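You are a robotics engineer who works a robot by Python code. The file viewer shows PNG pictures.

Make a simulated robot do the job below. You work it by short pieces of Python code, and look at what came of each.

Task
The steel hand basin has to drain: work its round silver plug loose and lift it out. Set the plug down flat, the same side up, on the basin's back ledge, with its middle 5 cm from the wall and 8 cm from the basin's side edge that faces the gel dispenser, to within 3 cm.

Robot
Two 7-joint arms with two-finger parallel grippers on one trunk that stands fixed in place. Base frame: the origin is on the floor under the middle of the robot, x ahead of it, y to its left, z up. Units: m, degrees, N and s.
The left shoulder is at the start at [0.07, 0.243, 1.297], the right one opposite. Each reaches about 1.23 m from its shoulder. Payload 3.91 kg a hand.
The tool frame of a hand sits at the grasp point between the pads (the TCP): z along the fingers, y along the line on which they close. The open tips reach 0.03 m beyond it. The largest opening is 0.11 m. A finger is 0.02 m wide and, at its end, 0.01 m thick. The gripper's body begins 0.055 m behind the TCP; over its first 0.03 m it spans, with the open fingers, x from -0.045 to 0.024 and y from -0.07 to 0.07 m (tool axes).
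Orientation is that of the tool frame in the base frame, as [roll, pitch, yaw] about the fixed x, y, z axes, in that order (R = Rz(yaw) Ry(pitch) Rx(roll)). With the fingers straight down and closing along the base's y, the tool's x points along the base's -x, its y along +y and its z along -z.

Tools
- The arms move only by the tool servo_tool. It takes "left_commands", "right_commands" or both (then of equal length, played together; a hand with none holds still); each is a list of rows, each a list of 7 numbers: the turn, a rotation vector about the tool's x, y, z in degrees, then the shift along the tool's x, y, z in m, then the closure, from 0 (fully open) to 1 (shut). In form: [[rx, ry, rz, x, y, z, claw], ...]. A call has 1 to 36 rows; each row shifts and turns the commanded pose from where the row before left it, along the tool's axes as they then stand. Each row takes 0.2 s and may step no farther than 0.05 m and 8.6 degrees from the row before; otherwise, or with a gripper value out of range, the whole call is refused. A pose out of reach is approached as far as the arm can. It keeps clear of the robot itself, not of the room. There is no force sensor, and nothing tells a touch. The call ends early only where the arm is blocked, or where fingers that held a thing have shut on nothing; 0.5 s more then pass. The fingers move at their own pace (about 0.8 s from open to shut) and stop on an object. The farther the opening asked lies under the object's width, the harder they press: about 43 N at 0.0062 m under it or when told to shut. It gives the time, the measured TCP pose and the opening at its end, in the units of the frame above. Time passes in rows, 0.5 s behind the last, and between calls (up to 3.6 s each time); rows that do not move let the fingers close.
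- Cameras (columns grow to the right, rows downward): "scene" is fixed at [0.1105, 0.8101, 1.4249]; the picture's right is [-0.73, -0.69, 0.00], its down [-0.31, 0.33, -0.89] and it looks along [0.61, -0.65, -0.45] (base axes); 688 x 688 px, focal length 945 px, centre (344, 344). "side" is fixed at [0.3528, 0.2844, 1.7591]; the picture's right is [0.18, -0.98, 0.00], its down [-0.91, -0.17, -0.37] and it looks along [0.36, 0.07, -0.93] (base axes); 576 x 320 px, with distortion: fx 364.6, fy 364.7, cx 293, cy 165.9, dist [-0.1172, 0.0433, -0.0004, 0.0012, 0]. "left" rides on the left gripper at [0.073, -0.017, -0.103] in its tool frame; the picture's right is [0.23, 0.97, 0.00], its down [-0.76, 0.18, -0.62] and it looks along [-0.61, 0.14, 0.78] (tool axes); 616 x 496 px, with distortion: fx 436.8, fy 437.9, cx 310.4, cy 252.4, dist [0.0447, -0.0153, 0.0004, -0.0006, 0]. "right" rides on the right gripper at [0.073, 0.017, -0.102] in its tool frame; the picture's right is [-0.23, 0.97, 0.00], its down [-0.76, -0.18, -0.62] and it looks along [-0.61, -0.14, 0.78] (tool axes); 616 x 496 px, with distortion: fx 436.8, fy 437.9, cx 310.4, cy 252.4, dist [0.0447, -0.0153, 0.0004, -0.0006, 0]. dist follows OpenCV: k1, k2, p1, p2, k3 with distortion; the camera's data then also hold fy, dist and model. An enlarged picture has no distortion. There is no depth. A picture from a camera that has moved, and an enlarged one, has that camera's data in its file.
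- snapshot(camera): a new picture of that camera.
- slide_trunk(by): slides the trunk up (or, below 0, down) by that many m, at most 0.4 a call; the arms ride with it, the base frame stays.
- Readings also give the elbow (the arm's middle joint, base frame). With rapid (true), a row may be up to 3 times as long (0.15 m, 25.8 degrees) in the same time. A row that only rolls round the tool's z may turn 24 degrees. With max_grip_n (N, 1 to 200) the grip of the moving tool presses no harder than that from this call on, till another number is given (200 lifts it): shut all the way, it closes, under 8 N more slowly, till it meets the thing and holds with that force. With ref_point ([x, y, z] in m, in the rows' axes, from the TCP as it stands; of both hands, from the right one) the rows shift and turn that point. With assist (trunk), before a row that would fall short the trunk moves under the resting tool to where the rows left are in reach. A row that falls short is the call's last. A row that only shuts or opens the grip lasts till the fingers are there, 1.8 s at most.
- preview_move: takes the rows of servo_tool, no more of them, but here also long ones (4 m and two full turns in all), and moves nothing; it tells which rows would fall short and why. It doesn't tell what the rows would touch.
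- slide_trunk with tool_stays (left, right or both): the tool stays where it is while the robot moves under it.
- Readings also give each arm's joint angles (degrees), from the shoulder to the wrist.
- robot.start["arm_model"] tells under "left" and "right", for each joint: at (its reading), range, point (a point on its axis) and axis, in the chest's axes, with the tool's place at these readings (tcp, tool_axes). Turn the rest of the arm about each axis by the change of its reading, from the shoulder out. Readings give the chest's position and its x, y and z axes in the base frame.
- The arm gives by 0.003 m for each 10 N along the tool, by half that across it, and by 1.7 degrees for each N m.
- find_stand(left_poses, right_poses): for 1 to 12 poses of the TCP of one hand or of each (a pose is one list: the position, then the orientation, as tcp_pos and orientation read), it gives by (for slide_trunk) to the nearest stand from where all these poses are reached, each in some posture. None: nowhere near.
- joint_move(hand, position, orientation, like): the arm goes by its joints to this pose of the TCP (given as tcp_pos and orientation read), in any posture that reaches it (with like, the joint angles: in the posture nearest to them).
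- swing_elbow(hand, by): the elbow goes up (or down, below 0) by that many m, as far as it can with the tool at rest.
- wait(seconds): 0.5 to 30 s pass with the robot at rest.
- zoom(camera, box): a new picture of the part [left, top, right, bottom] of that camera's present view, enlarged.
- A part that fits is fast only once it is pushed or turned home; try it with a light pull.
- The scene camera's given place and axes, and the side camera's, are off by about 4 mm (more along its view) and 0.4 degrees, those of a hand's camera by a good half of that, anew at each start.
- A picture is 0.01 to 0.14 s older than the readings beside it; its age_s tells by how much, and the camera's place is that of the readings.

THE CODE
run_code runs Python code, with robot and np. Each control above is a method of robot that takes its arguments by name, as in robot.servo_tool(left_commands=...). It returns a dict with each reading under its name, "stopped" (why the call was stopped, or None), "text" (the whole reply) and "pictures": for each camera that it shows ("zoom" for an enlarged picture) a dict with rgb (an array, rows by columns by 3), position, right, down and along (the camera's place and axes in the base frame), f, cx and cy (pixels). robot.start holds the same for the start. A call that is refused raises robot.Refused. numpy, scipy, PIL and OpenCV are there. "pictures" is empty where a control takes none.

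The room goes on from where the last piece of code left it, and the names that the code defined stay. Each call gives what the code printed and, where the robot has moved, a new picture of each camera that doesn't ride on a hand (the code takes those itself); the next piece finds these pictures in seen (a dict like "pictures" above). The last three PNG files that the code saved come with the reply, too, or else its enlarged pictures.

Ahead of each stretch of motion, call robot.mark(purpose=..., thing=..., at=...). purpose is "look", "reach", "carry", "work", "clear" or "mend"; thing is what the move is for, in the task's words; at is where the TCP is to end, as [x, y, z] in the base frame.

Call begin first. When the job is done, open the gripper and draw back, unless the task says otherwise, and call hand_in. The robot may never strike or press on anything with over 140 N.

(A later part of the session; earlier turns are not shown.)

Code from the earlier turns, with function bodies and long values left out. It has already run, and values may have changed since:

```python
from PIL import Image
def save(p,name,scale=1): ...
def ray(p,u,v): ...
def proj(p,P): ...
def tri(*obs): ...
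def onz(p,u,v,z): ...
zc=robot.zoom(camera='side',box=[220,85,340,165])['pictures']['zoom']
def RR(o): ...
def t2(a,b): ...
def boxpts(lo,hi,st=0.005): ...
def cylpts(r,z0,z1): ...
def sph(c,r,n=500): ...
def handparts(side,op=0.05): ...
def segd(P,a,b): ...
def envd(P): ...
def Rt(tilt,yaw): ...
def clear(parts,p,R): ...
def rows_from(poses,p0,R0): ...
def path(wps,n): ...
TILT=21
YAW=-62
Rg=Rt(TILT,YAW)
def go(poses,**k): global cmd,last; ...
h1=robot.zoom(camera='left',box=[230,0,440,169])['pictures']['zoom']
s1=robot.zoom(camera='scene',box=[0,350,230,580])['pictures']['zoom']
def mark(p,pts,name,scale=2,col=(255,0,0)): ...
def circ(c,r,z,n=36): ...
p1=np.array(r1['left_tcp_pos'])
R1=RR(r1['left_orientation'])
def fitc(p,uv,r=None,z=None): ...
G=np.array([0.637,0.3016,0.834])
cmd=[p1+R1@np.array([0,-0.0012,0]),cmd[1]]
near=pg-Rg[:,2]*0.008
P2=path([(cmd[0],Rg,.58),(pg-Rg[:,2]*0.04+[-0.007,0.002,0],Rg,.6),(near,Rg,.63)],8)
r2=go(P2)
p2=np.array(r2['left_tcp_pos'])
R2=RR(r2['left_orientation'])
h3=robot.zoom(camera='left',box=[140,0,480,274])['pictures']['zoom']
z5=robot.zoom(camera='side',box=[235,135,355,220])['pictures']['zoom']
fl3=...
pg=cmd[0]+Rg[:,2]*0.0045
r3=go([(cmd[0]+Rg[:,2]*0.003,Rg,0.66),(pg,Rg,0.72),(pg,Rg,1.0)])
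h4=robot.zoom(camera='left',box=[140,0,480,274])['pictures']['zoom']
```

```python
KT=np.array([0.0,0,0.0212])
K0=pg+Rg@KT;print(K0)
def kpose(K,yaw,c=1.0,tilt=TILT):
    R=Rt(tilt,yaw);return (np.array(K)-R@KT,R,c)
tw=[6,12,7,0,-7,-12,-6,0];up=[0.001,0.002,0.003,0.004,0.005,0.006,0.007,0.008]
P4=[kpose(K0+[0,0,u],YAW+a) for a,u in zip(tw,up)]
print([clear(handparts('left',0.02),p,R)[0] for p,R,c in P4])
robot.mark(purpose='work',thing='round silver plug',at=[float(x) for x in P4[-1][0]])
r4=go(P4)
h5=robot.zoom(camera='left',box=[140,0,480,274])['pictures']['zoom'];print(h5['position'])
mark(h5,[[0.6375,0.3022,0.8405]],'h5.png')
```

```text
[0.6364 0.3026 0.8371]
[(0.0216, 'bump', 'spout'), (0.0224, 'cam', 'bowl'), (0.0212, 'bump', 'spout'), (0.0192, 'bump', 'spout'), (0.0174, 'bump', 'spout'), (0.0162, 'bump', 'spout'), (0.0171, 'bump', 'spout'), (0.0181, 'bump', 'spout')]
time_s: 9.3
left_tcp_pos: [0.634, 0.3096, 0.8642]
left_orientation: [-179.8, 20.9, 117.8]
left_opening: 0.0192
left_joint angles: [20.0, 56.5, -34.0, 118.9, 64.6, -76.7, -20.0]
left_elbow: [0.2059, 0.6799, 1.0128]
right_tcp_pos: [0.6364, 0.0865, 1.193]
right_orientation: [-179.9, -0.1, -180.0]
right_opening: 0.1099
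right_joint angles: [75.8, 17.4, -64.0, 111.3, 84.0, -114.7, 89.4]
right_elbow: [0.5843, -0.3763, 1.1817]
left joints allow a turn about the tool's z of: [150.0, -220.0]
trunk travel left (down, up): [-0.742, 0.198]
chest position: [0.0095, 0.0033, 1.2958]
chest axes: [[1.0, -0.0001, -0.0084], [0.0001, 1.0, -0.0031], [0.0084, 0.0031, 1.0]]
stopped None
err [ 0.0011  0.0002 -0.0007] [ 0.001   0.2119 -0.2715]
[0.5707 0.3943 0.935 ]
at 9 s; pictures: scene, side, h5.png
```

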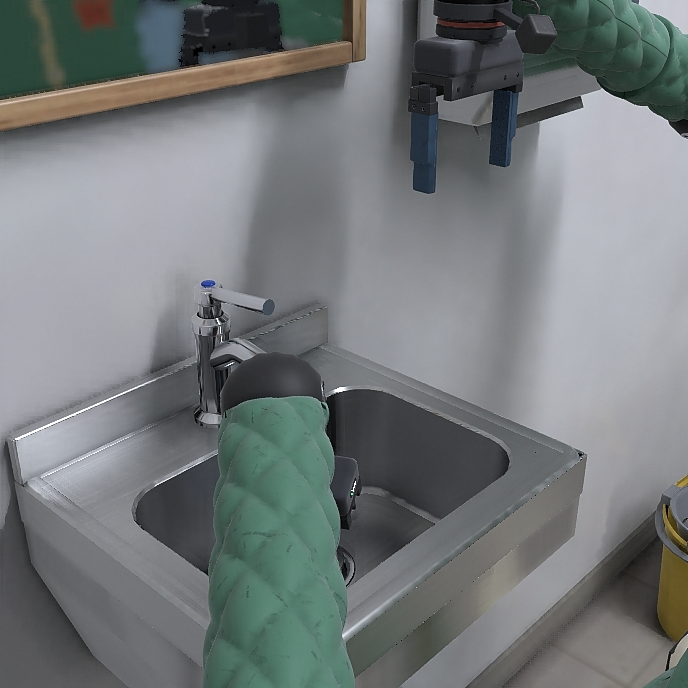

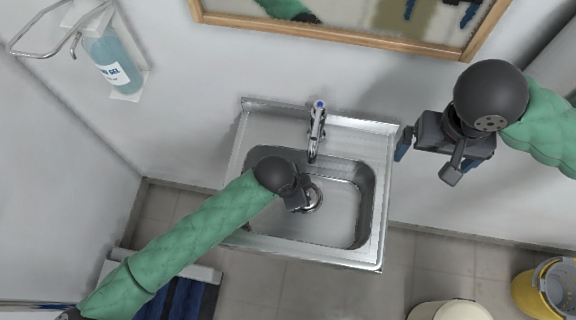

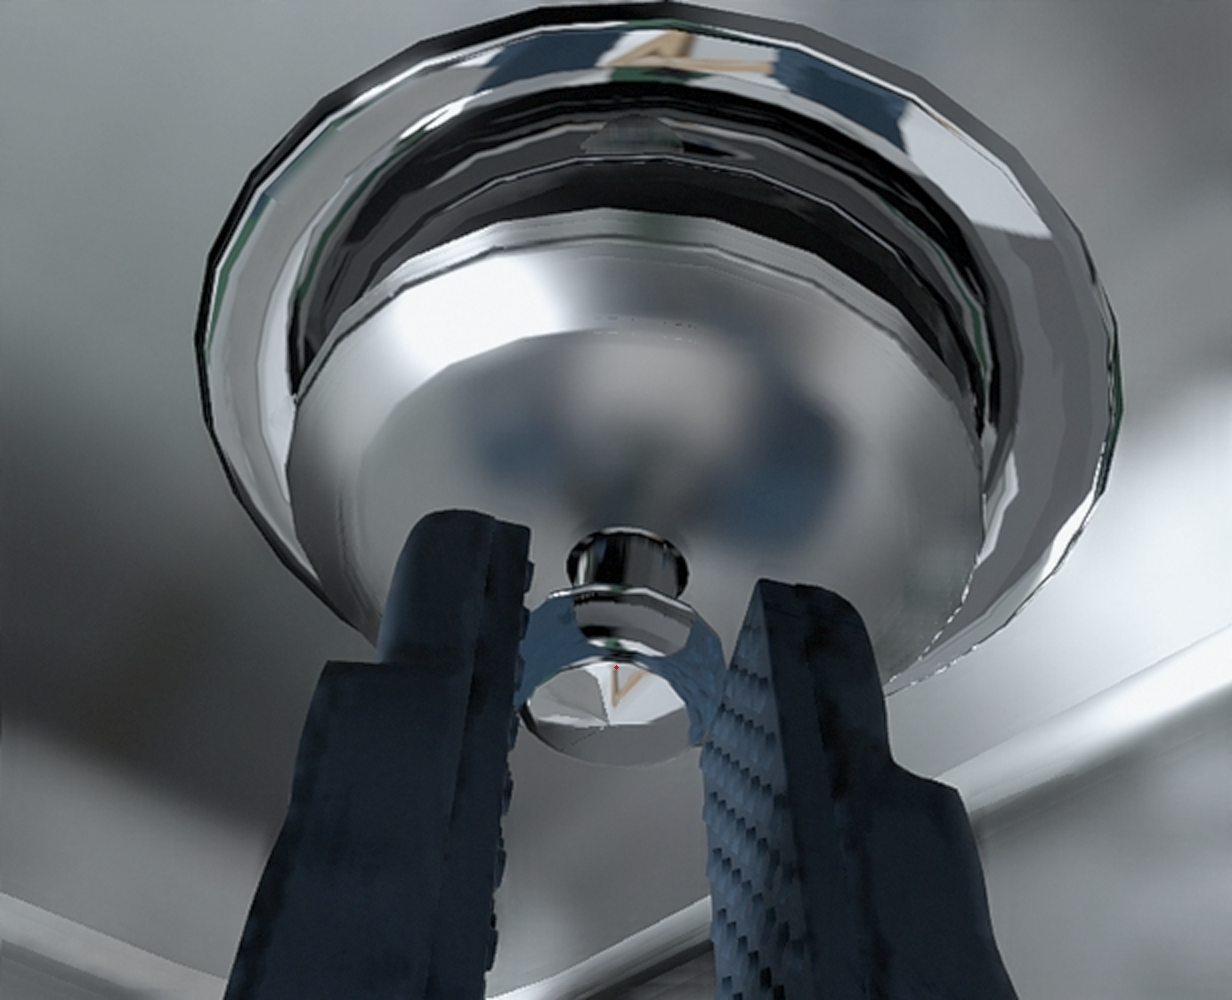

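```python
partsC=handparts('left',0.02)
partsC['plug']=(cylpts(0.034,-0.04,-0.016))@Rg+KT
YP=-18
up=[kpose(K0+[0,0,0.014],YAW),kpose(K0+[-0.0005,0.0005,0.023],YAW)]
W=[up[-1],kpose([0.622,0.335,0.915],YAW),kpose([0.640,0.392,0.988],-50),kpose([0.70,0.418,1.008],-32),kpose([0.754,0.422,0.997],YP)]
P5=up+path(W,15)
for p,R,c in P5: print(p+R@KT,clear(partsC,p,R)[:3])
rows=rows_from(P5,*cmd)
print(np.linalg.norm(np.array(rows)[:,:3],axis=1).max(),np.linalg.norm(np.array(rows)[:,3:6],axis=1))
print(robot.preview_move(left_commands=rows)['text'])
h6=robot.zoom(camera='left',box=[250,0,390,112])['pictures']['zoom']
im=(255*(h6['rgb']/255.)**0.5).astype(np.uint8);Image.fromarray(im).resize((1232,992)).save('h6.png')
```

```text
[0.6364 0.3026 0.8511] [(0.0031, 'plug', 'bowl'), (0.0165, 'bump', 'spout'), (0.0295, 'ring', 'spout')]
[0.6359 0.3031 0.8601] [(0.0121, 'plug', 'bowl'), (0.0149, 'bump', 'spout'), (0.0278, 'body', 'spout')]
[0.633  0.3075 0.8682] [(0.0167, 'bump', 'spout'), (0.0202, 'plug', 'bowl'), (0.0298, 'body', 'spout')]
[0.6285 0.3146 0.8812] [(0.0194, 'bump', 'spout'), (0.033, 'body', 'spout'), (0.0332, 'plug', 'bowl')]
[0.624  0.3244 0.8981] [(0.0256, 'bump', 'spout'), (0.0396, 'body', 'spout'), (0.0482, 'cam', 'bowl')]
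[0.6221 0.3365 0.9172] [(0.0352, 'bump', 'spout'), (0.0519, 'body', 'spout'), (0.0536, 'fing', 'spout')]
[0.624  0.3516 0.9388] [(0.0487, 'bump', 'spout'), (0.0584, 'plug', 'spout'), (0.0585, 'plug', 'bowl')]
[0.6286 0.3688 0.9615] [(0.0494, 'plug', 'spout'), (0.0552, 'plug', 'bowl'), (0.0694, 'bump', 'spout')]
[0.6356 0.3849 0.9808] [(0.0418, 'plug', 'bowl'), (0.0506, 'plug', 'spout'), (0.0738, 'bump', 'lever')]
[0.6455 0.3973 0.9927] [(0.0348, 'plug', 'bowl'), (0.0561, 'plug', 'spout'), (0.0757, 'bump', 'lever')]
[0.6651 0.4082 1.0017] [(0.0337, 'plug', 'bowl'), (0.0619, 'plug', 'spout'), (0.0775, 'bump', 'lever')]
[0.6878 0.4158 1.0071] [(0.0341, 'plug', 'bowl'), (0.0685, 'plug', 'spout'), (0.0702, 'body', 'lever')]
[0.7071 0.4188 1.0078] [(0.0348, 'plug', 'bowl'), (0.0625, 'body', 'lever'), (0.0654, 'plug', 'wall')]
[0.7237 0.4203 1.0059] [(0.0329, 'plug', 'bowl'), (0.0489, 'plug', 'wall'), (0.0603, 'body', 'lever')]
[0.7374 0.4212 1.0027] [(0.0297, 'plug', 'bowl'), (0.0351, 'plug', 'wall'), (0.0595, 'body', 'lever')]
[0.7477 0.4218 0.9994] [(0.0249, 'plug', 'wall'), (0.0264, 'plug', 'bowl'), (0.0531, 'bump', 'wall')]
[0.754 0.422 0.997] [(0.0185, 'plug', 'wall'), (0.024, 'plug', 'bowl'), (0.0471, 'bump', 'wall')]
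6.120857580983307 [0.006  0.009  0.0097 0.0155 0.02   0.0227 0.0263 0.0287 0.0258 0.0193
 0.0234 0.024  0.0191 0.0164 0.0139 0.0107 0.0067]
every row is in reach
at 9 s; pictures: scene, side, h6.png
```

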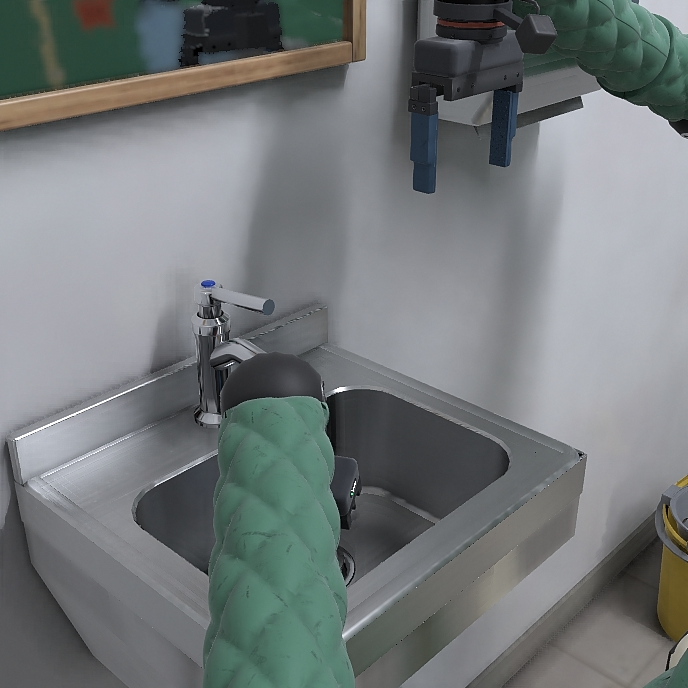

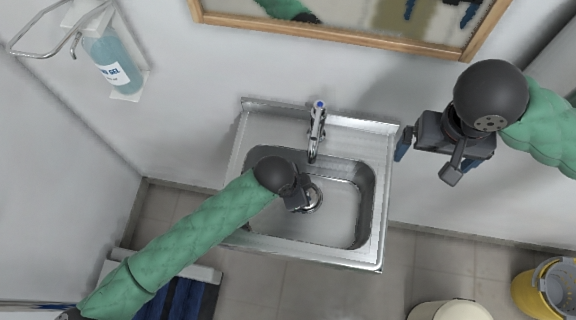

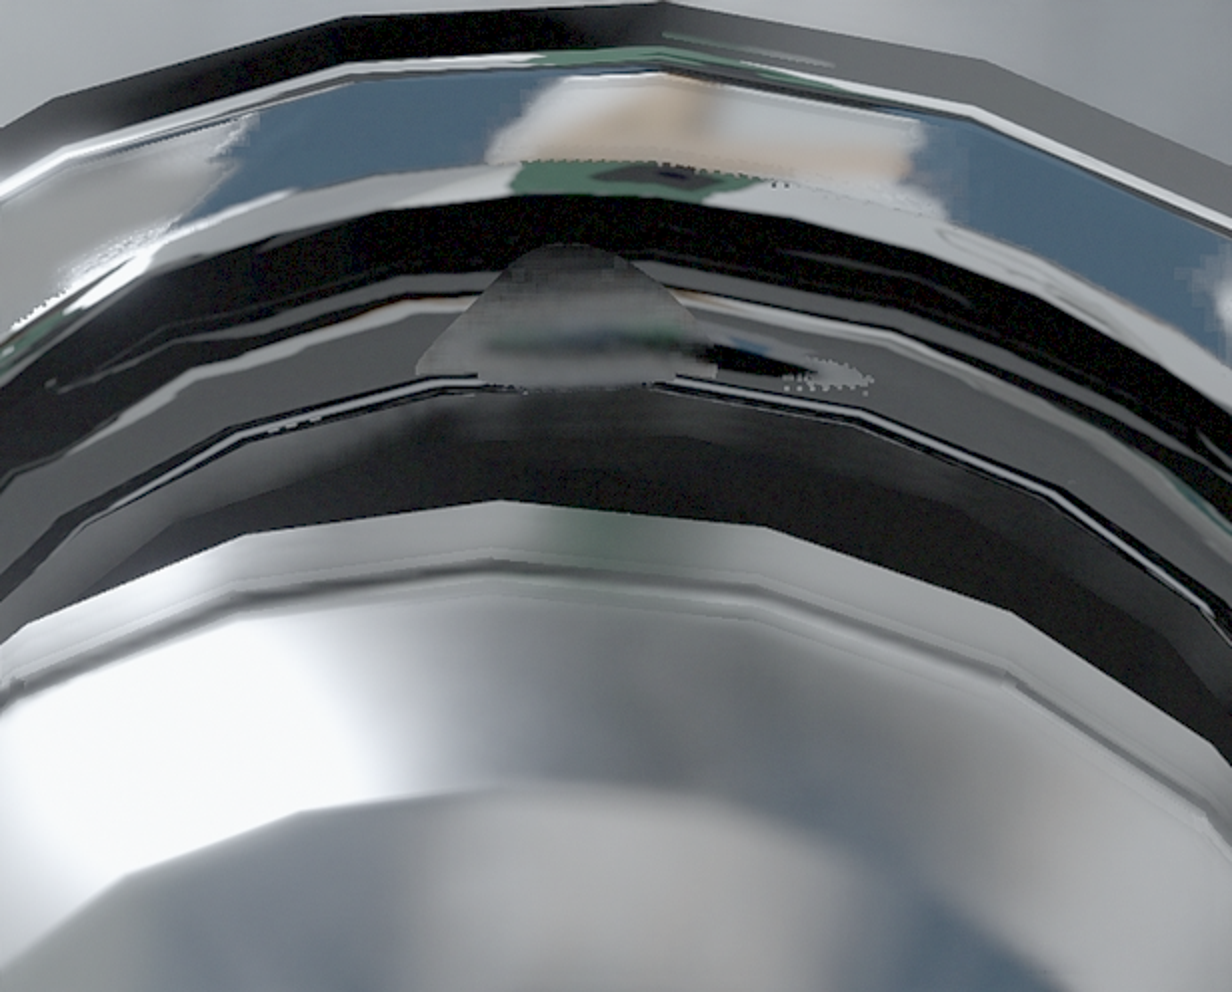

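```python
P5a=[kpose(K0+[0,0,u],YAW) for u in (0.013,0.020,0.027,0.032)]
print([clear(handparts('left',0.02),p,R)[0] for p,R,c in P5a])
robot.mark(purpose='work',thing='round silver plug',at=[float(x) for x in P5a[-1][0]])
r5=go(P5a)
h7=robot.zoom(camera='left',box=[140,0,480,274])['pictures']['zoom'];print(h7['position'])
mark(h7,[[0.6375,0.3022,0.8405]],'h7.png')
```

```text
[(0.0168, 'bump', 'spout'), (0.015, 'bump', 'spout'), (0.0134, 'bump', 'spout'), (0.0123, 'bump', 'spout')]
time_s: 10.5
left_tcp_pos: [0.6339, 0.3108, 0.8878]
left_orientation: [-179.8, 21.0, 117.7]
left_opening: 0.0192
left_joint angles: [21.2, 57.1, -33.3, 120.2, 66.0, -78.3, -19.1]
left_elbow: [0.2094, 0.687, 1.0177]
right_tcp_pos: [0.6366, 0.0867, 1.1928]
right_orientation: [-179.9, -0.1, -180.0]
right_opening: 0.1099
right_joint angles: [75.8, 17.4, -64.0, 111.3, 84.0, -114.7, 89.4]
right_elbow: [0.5869, -0.371, 1.1825]
left joints allow a turn about the tool's z of: [150.0, -220.0]
trunk travel left (down, up): [-0.742, 0.198]
chest position: [0.0098, 0.0034, 1.2958]
chest axes: [[1.0, 0.0, -0.0085], [0.0, 1.0, -0.0032], [0.0085, 0.0032, 1.0]]
stopped None
err [ 0.001   0.0014 -0.0011] [-0.0872  0.1651 -0.3717]
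[0.5704 0.394  0.9584]
at 10 s; pictures: scene, side, h7.png
```

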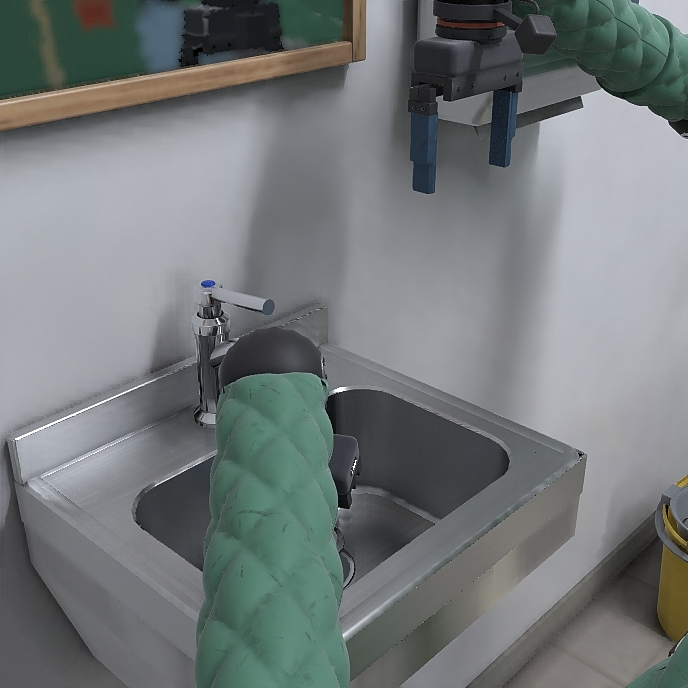

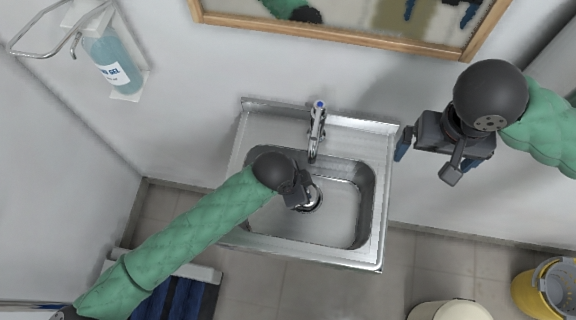

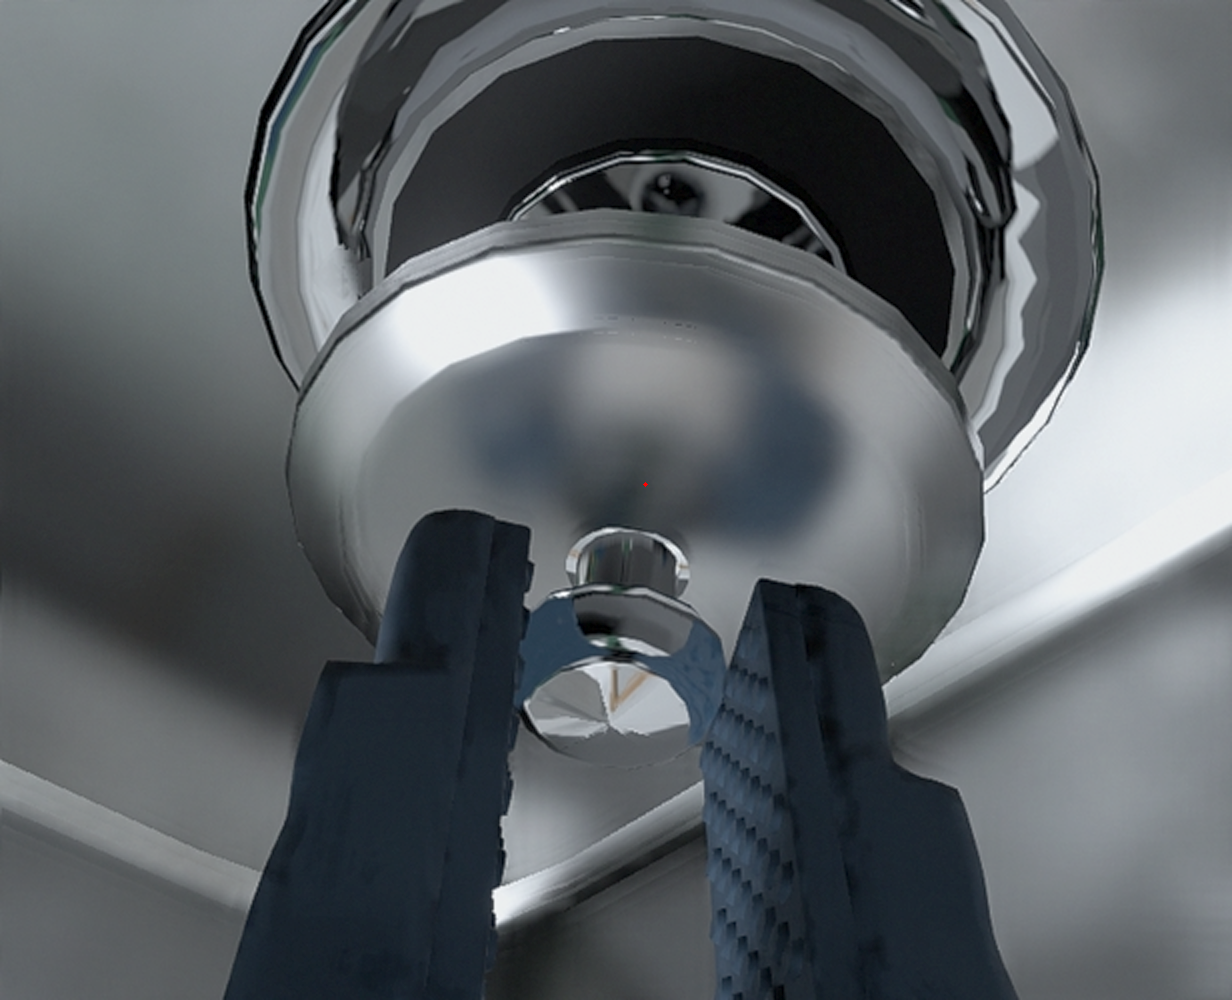

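```python
fl7=np.array([(300,36),(262,110),(245,200),(248,282),(268,342),(296,390),(990,490),(1045,428),(1088,344),(1106,262),(1101,180),(1070,100),(1020,36)])/2
x,e=fitc(h7,fl7,r=0.045);print(x,e)
def zaxis(p,u,v,c,r=0):
    o,d=ray(p,u,v);n=np.linalg.norm(d[:2]);D=(np.array(c[:2])-o[:2])@d[:2]/n;return o[2]+d[2]/n*(D-r)
print('strainer centre z',zaxis(h7,668/2,192/2,x))
print('dark edge',[ (z,fitc(h7,np.array([(388,250),(392,205),(432,133),(508,72),(604,38),(704,37),(800,66),(878,120),(932,192),(954,272),(946,345)])/2,z=z)) for z in (0.812,0.814,0.816)])
cap=np.array([(515,222),(620,208),(728,223),(825,262),(905,318),(958,390),(402,262)])/2
for r in (0.033,0.0335,0.034): print('cap lower edge',r,fitc(h7,cap,r=r))
s2=robot.zoom(camera='scene',box=[290,500,400,610])['pictures']['zoom'];save(s2,'s2.png',1.3)
h8=robot.zoom(camera='left',box=[230,0,430,161])['pictures']['zoom']
im=(255*(h8['rgb']/255.)**0.55).astype(np.uint8);Image.fromarray(im).resize((1232,992)).save('h8.png')
```

```text
[0.6377 0.3025 0.8151] 0.0002788059912577602
strainer centre z 0.7942195138164874
dark edge [(0.812, (array([0.639 , 0.3006, 0.0309]), np.float64(0.00011736937477828135))), (0.814, (array([0.6381, 0.3019, 0.0305]), np.float64(0.00011576596801902467))), (0.816, (array([0.6372, 0.3031, 0.0301]), np.float64(0.00011416256125975254)))]
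cap lower edge 0.033 (array([0.6357, 0.3032, 0.847 ]), np.float64(0.0001234414570342314))
cap lower edge 0.0335 (array([0.6367, 0.3018, 0.8453]), np.float64(0.00012531178213943465))
cap lower edge 0.034 (array([0.6377, 0.3005, 0.8436]), np.float64(0.00012718210724768997))
at 10 s; pictures: s2.png, h8.png
```

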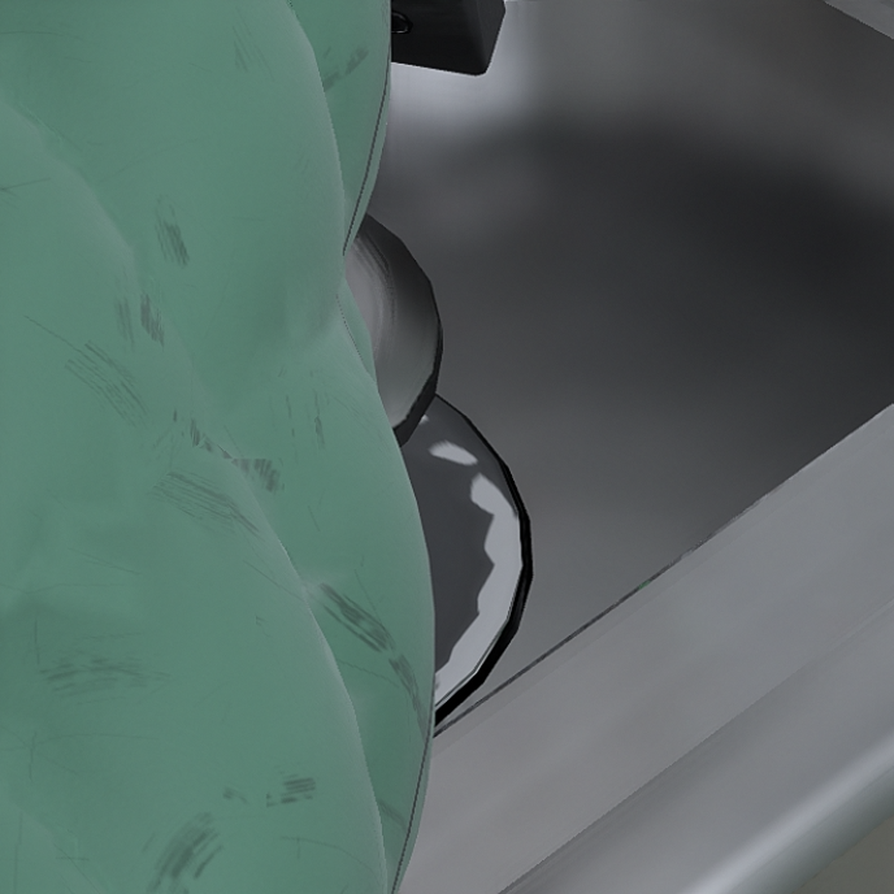

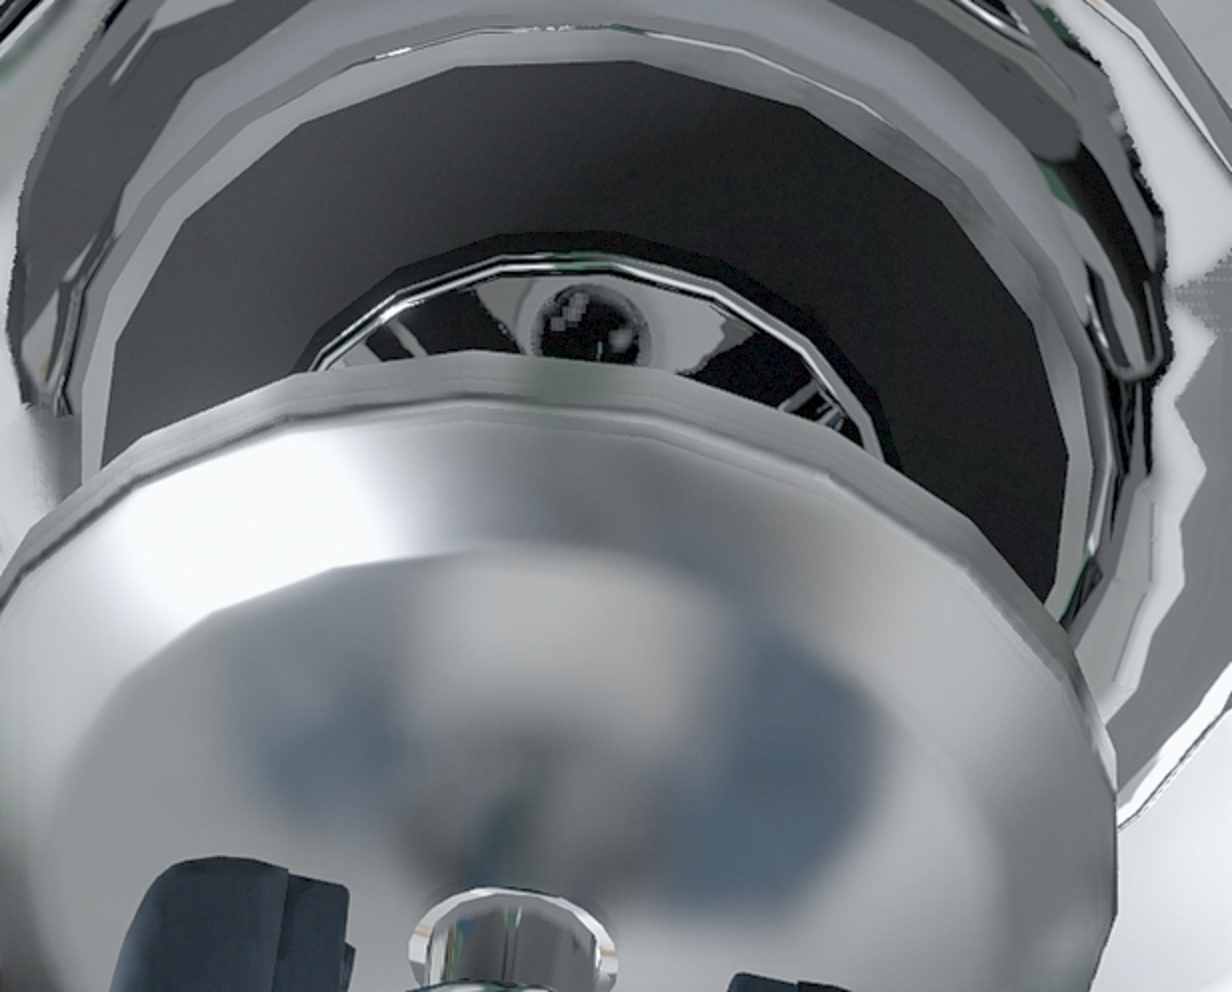

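```python
partsC['plug']=(cylpts(0.034,-0.043,-0.016))@Rg+KT
W=[(cmd[0],cmd[1],1.0),kpose([0.621,0.335,0.917],YAW),kpose([0.640,0.390,0.988],-50),kpose([0.70,0.418,1.008],-32),kpose([0.756,0.422,0.997],YP)]
P6=path(W,15)
print([clear(partsC,p,R)[0] for p,R,c in P6])
robot.mark(purpose='carry',thing='round silver plug',at=[float(x) for x in kpose([0.765,0.422,0.968],YP)[0]])
r6=go(P6)
l6=robot.snapshot(camera='left')['pictures']['left'];save(l6,'l6.png',2)
s3=robot.zoom(camera='scene',box=[0,300,260,560])['pictures']['zoom'];save(s3,'s3.png',1.4)
z6=robot.zoom(camera='side',box=[220,70,340,150])['pictures']['zoom'];save(z6,'z6.png',2)
```

```text
[(0.0146, 'bump', 'spout'), (0.0186, 'bump', 'spout'), (0.028, 'bump', 'spout'), (0.0377, 'bump', 'spout'), (0.0521, 'bump', 'spout'), (0.0481, 'plug', 'spout'), (0.0416, 'plug', 'bowl'), (0.0338, 'plug', 'bowl'), (0.0313, 'plug', 'bowl'), (0.0314, 'plug', 'bowl'), (0.0317, 'plug', 'bowl'), (0.0297, 'plug', 'bowl'), (0.0266, 'plug', 'bowl'), (0.0229, 'plug', 'wall'), (0.0165, 'plug', 'wall')]
time_s: 13.8
left_tcp_pos: [0.7496, 0.4239, 1.0161]
left_orientation: [179.7, 21.0, 161.8]
left_opening: 0.0192
left_joint angles: [33.0, 57.5, -27.7, 112.3, 61.0, -87.9, 16.2]
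left_elbow: [0.263, 0.6864, 1.0628]
right_tcp_pos: [0.6366, 0.0866, 1.1927]
right_orientation: [-179.9, -0.1, -180.0]
right_opening: 0.1099
right_joint angles: [75.8, 17.4, -64.0, 111.5, 84.0, -114.8, 89.5]
right_elbow: [0.5809, -0.374, 1.1843]
left joints allow a turn about the tool's z of: [190.0, -180.0]
trunk travel left (down, up): [-0.742, 0.198]
chest position: [0.012, 0.0039, 1.2969]
chest axes: [[1.0, 0.0, -0.0093], [0.0, 1.0, -0.0034], [0.0093, 0.0034, 1.0]]
stopped None
err [ 0.0008 -0.0004 -0.0007] [ 0.2662 -0.087  -0.0925]
at 14 s; pictures: scene, side, l6.png, s3.png, z6.png
```

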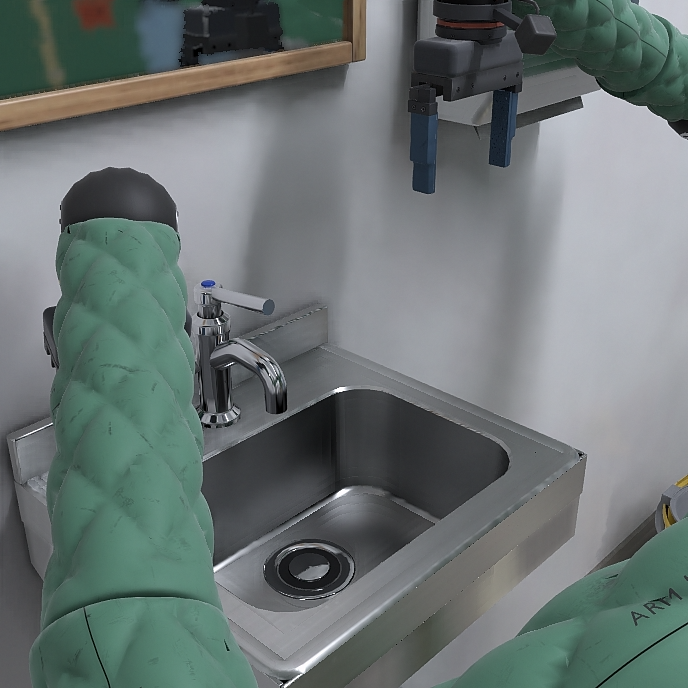

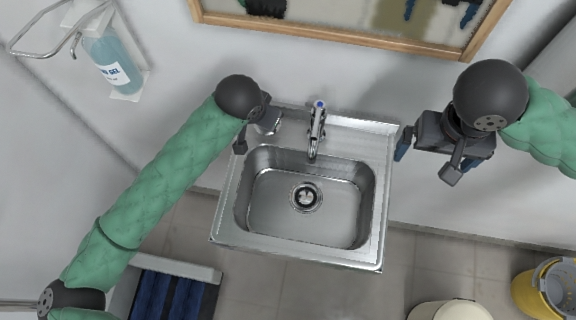

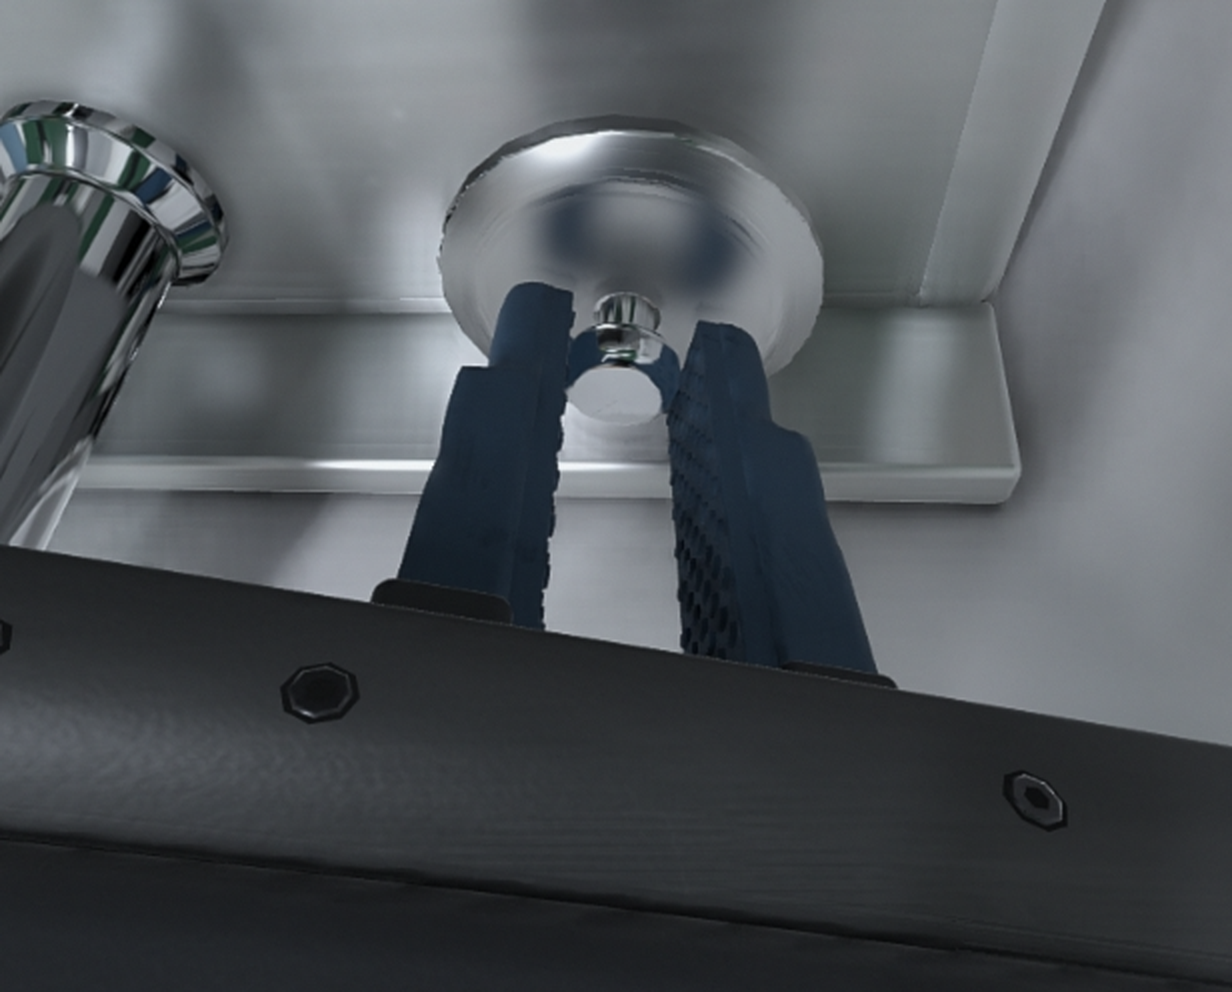

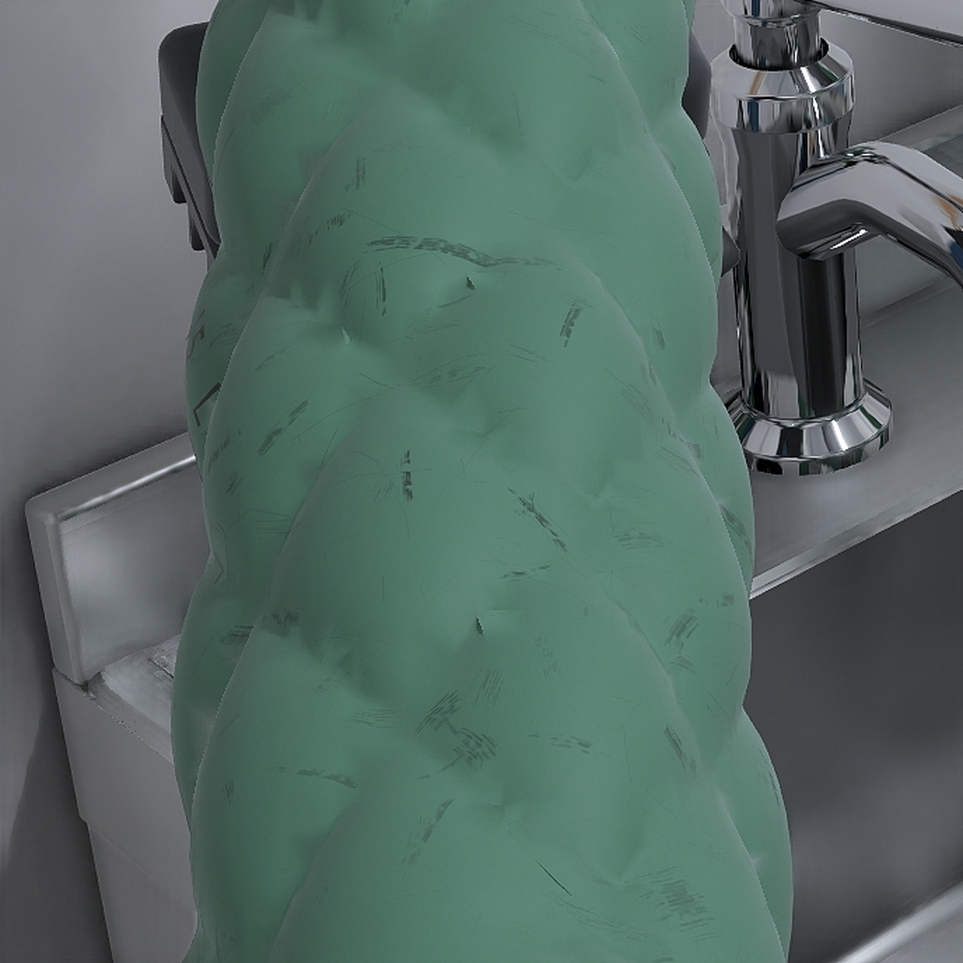

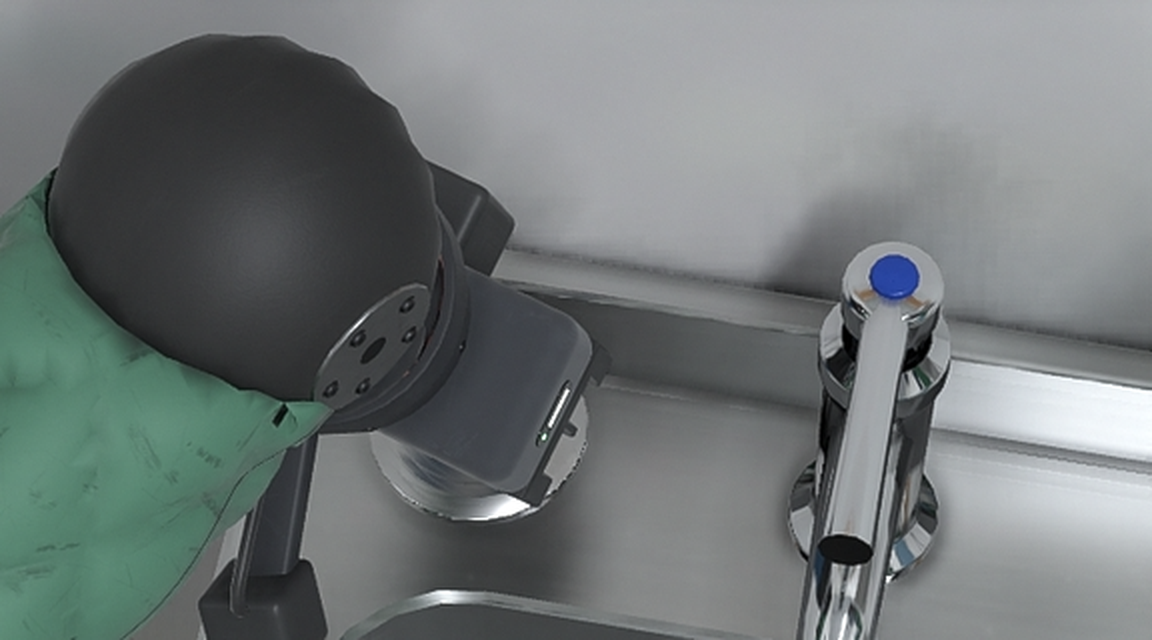

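```python
print(l6['position'])
d1=robot.zoom(camera='scene',box=[250,510,370,630])['pictures']['zoom'];save(d1,'d1.png',1.4)
h9=robot.zoom(camera='left',box=[380,110,570,263])['pictures']['zoom'];save(h9,'h9.png',2)
h10=robot.zoom(camera='left',box=[0,30,190,183])['pictures']['zoom'];save(h10,'h10.png',2)
for n,a,b,c in (('ledge inner',(920,296),(186,577),(329,221)),('outer',(987,302),(100,608),(279,205)),('up front top',(1018,470),(66,403),(266,126)),('up back top',(1005,502),(33,382),(270,95))):
    A=(l6,a[0]/2,a[1]/2);B=(s1,b[0]/1.5,b[1]/1.5);C=(zc,c[0]/2,c[1]/2)
    print(n,tri(A,B),tri(A,C),tri(A,B,C))
for z in (0.927,0.93,0.933,0.936):
    print(z,'inner corner',onz(l6,460,148,z),'edge',onz(l6,1105/2,0,z),onz(l6,1000/2,285/2,z),'tap',fitc(l6,np.array([(0,118),(17,104),(48,99),(85,104),(130,124),(172,152),(205,182),(224,210),(230,236)])/2,z=z))
```

```text
[0.6441 0.4386 1.0864]
ledge inner (array([0.8048, 0.4827, 0.9262]), [0.0029, 0.0029]) (array([0.8   , 0.4826, 0.9348]), [0.001, 0.001]) (array([0.8035, 0.4837, 0.9276]), [0.0028, 0.0033, 0.0017])
outer (array([0.8091, 0.4994, 0.9249]), [0.0026, 0.0026]) (array([0.8044, 0.4997, 0.9326]), [0.0019, 0.0019]) (array([0.8071, 0.5008, 0.9267]), [0.0029, 0.003, 0.0023])
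up front top (array([0.8067, 0.499 , 0.9752]), [0.0028, 0.0028]) (array([0.8058, 0.4991, 0.9791]), [0.0009, 0.0009]) (array([0.8069, 0.4997, 0.9755]), [0.0025, 0.0032, 0.0013])
up back top (array([0.8185, 0.4995, 0.9756]), [0.0031, 0.0031]) (array([0.8162, 0.4995, 0.9806]), [0.0014, 0.0014]) (array([0.8179, 0.5004, 0.9763]), [0.0031, 0.0034, 0.0017])
0.927 inner corner [0.808  0.4837 0.927 ] edge [0.7382 0.5012 0.927 ] [0.8049 0.5014 0.927 ] tap (array([0.7726, 0.2935, 0.0253]), np.float64(0.0003464355569631779))
0.93 inner corner [0.8049 0.4829 0.93  ] edge [0.7364 0.5    0.93  ] [0.8019 0.5003 0.93  ] tap (array([0.7702, 0.2962, 0.0248]), np.float64(0.0003399154398308817))
0.933 inner corner [0.8018 0.482  0.933 ] edge [0.7347 0.4988 0.933 ] [0.7989 0.4991 0.933 ] tap (array([0.7678, 0.2989, 0.0243]), np.float64(0.0003333953226985622))
0.936 inner corner [0.7987 0.4812 0.936 ] edge [0.7329 0.4977 0.936 ] [0.7958 0.4979 0.936 ] tap (array([0.7654, 0.3017, 0.0238]), np.float64(0.0003268752055662802))
at 14 s; pictures: d1.png, h9.png, h10.png
```

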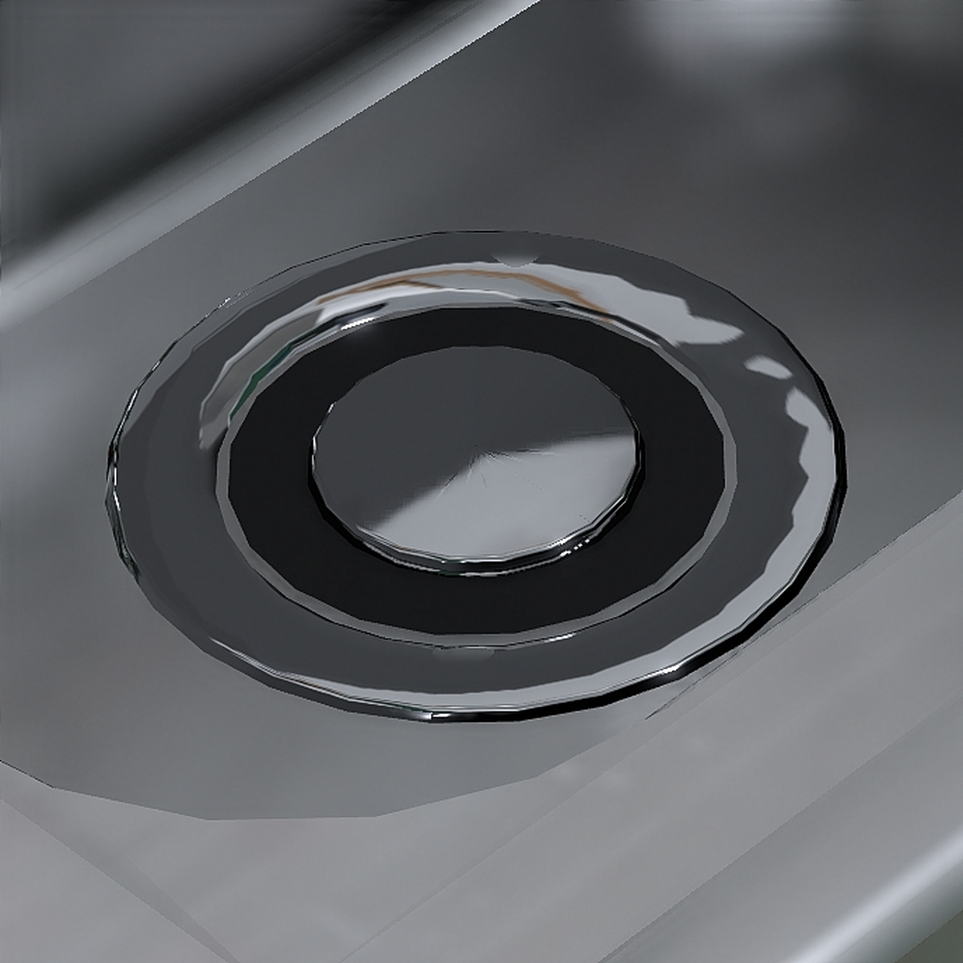

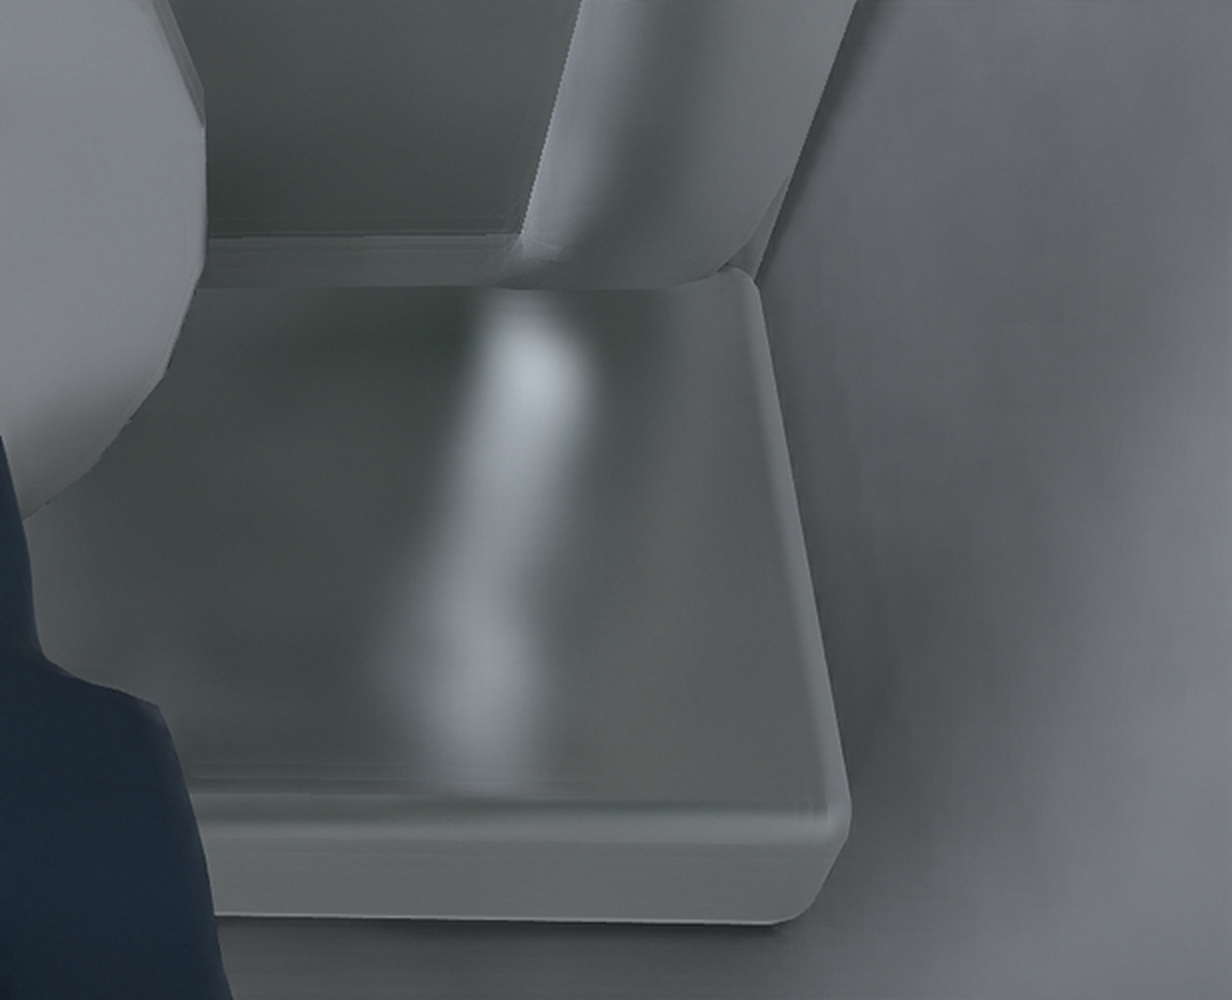

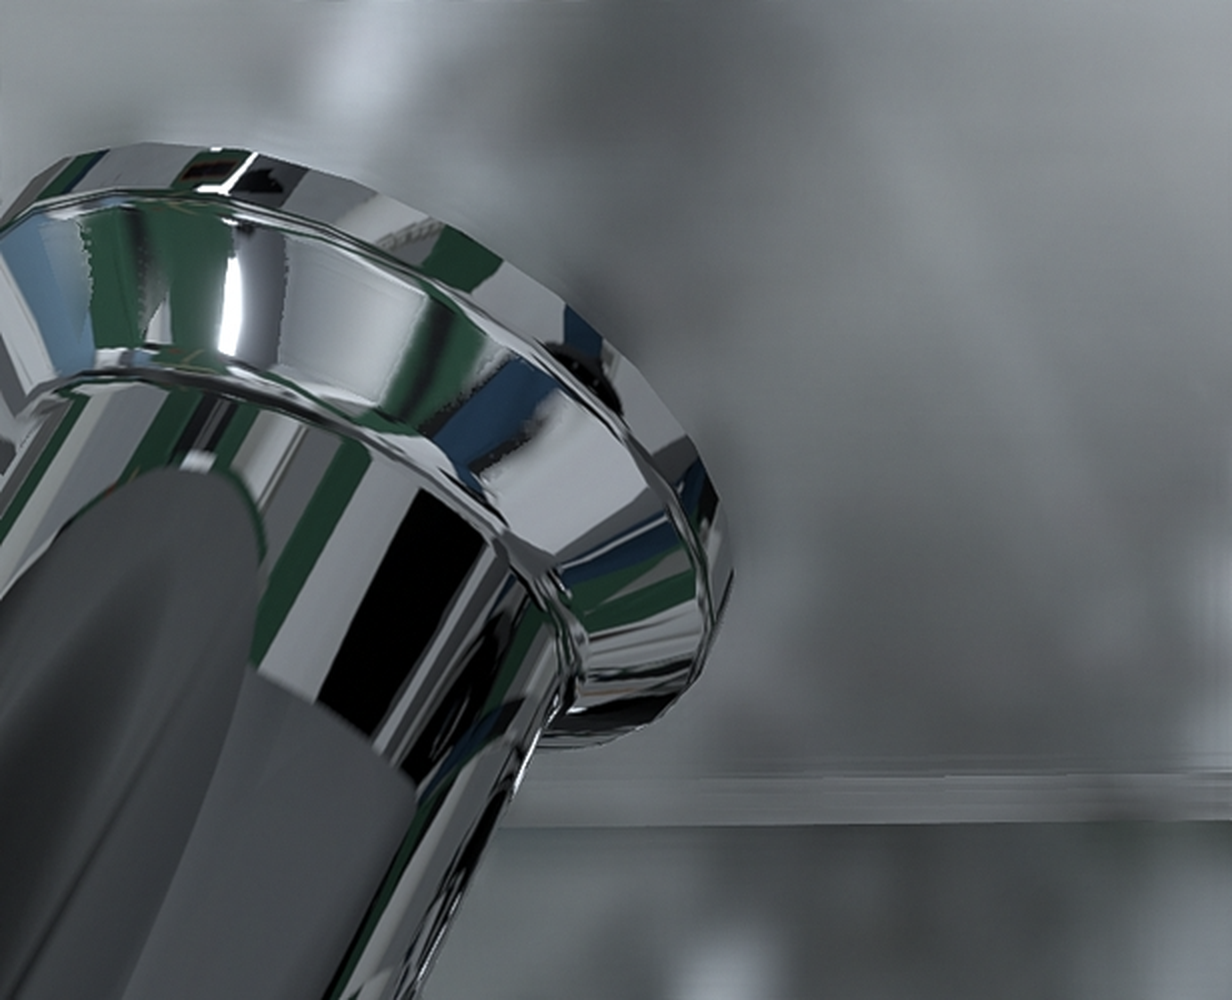

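```python
KP=np.array([0.7625,0.420,0.9565])
P7=path([(cmd[0],cmd[1],1.0),kpose(KP+[0,0,0.014],YP),kpose(KP,YP)],7)
robot.mark(purpose='carry',thing='round silver plug',at=[float(x) for x in P7[-1][0]])
r7=go(P7)
l7=robot.snapshot(camera='left')['pictures']['left'];save(l7,'l7.png',2);print(l7['position'],l7['position']-l6['position'])
h11=robot.zoom(camera='left',box=[140,0,480,274])['pictures']['zoom'];mark(h11,[[0,0,0]],'h11.png')
```

```text
time_s: 15.5
left_tcp_pos: [0.756, 0.4229, 0.9785]
left_orientation: [179.8, 21.1, 161.8]
left_opening: 0.0192
left_joint angles: [31.0, 56.5, -28.6, 110.4, 58.9, -84.8, 15.2]
left_elbow: [0.2635, 0.6859, 1.043]
right_tcp_pos: [0.6362, 0.0865, 1.1929]
right_orientation: [-179.9, -0.1, -180.0]
right_opening: 0.1099
right_joint angles: [75.7, 17.4, -64.0, 111.4, 84.0, -114.7, 89.4]
right_elbow: [0.5809, -0.374, 1.1843]
left joints allow a turn about the tool's z of: [190.0, -190.0]
trunk travel left (down, up): [-0.742, 0.198]
chest position: [0.0105, 0.0045, 1.2964]
chest axes: [[1.0, 0.0, -0.0086], [0.0, 1.0, -0.0032], [0.0086, 0.0032, 1.0]]
stopped None
err [0.0007 0.0006 0.0022] [ 0.1463 -0.153  -0.1282]
[0.65   0.4378 1.0475] [ 0.0059 -0.0008 -0.0389]
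at 16 s; pictures: scene, side, l7.png, h11.png
```

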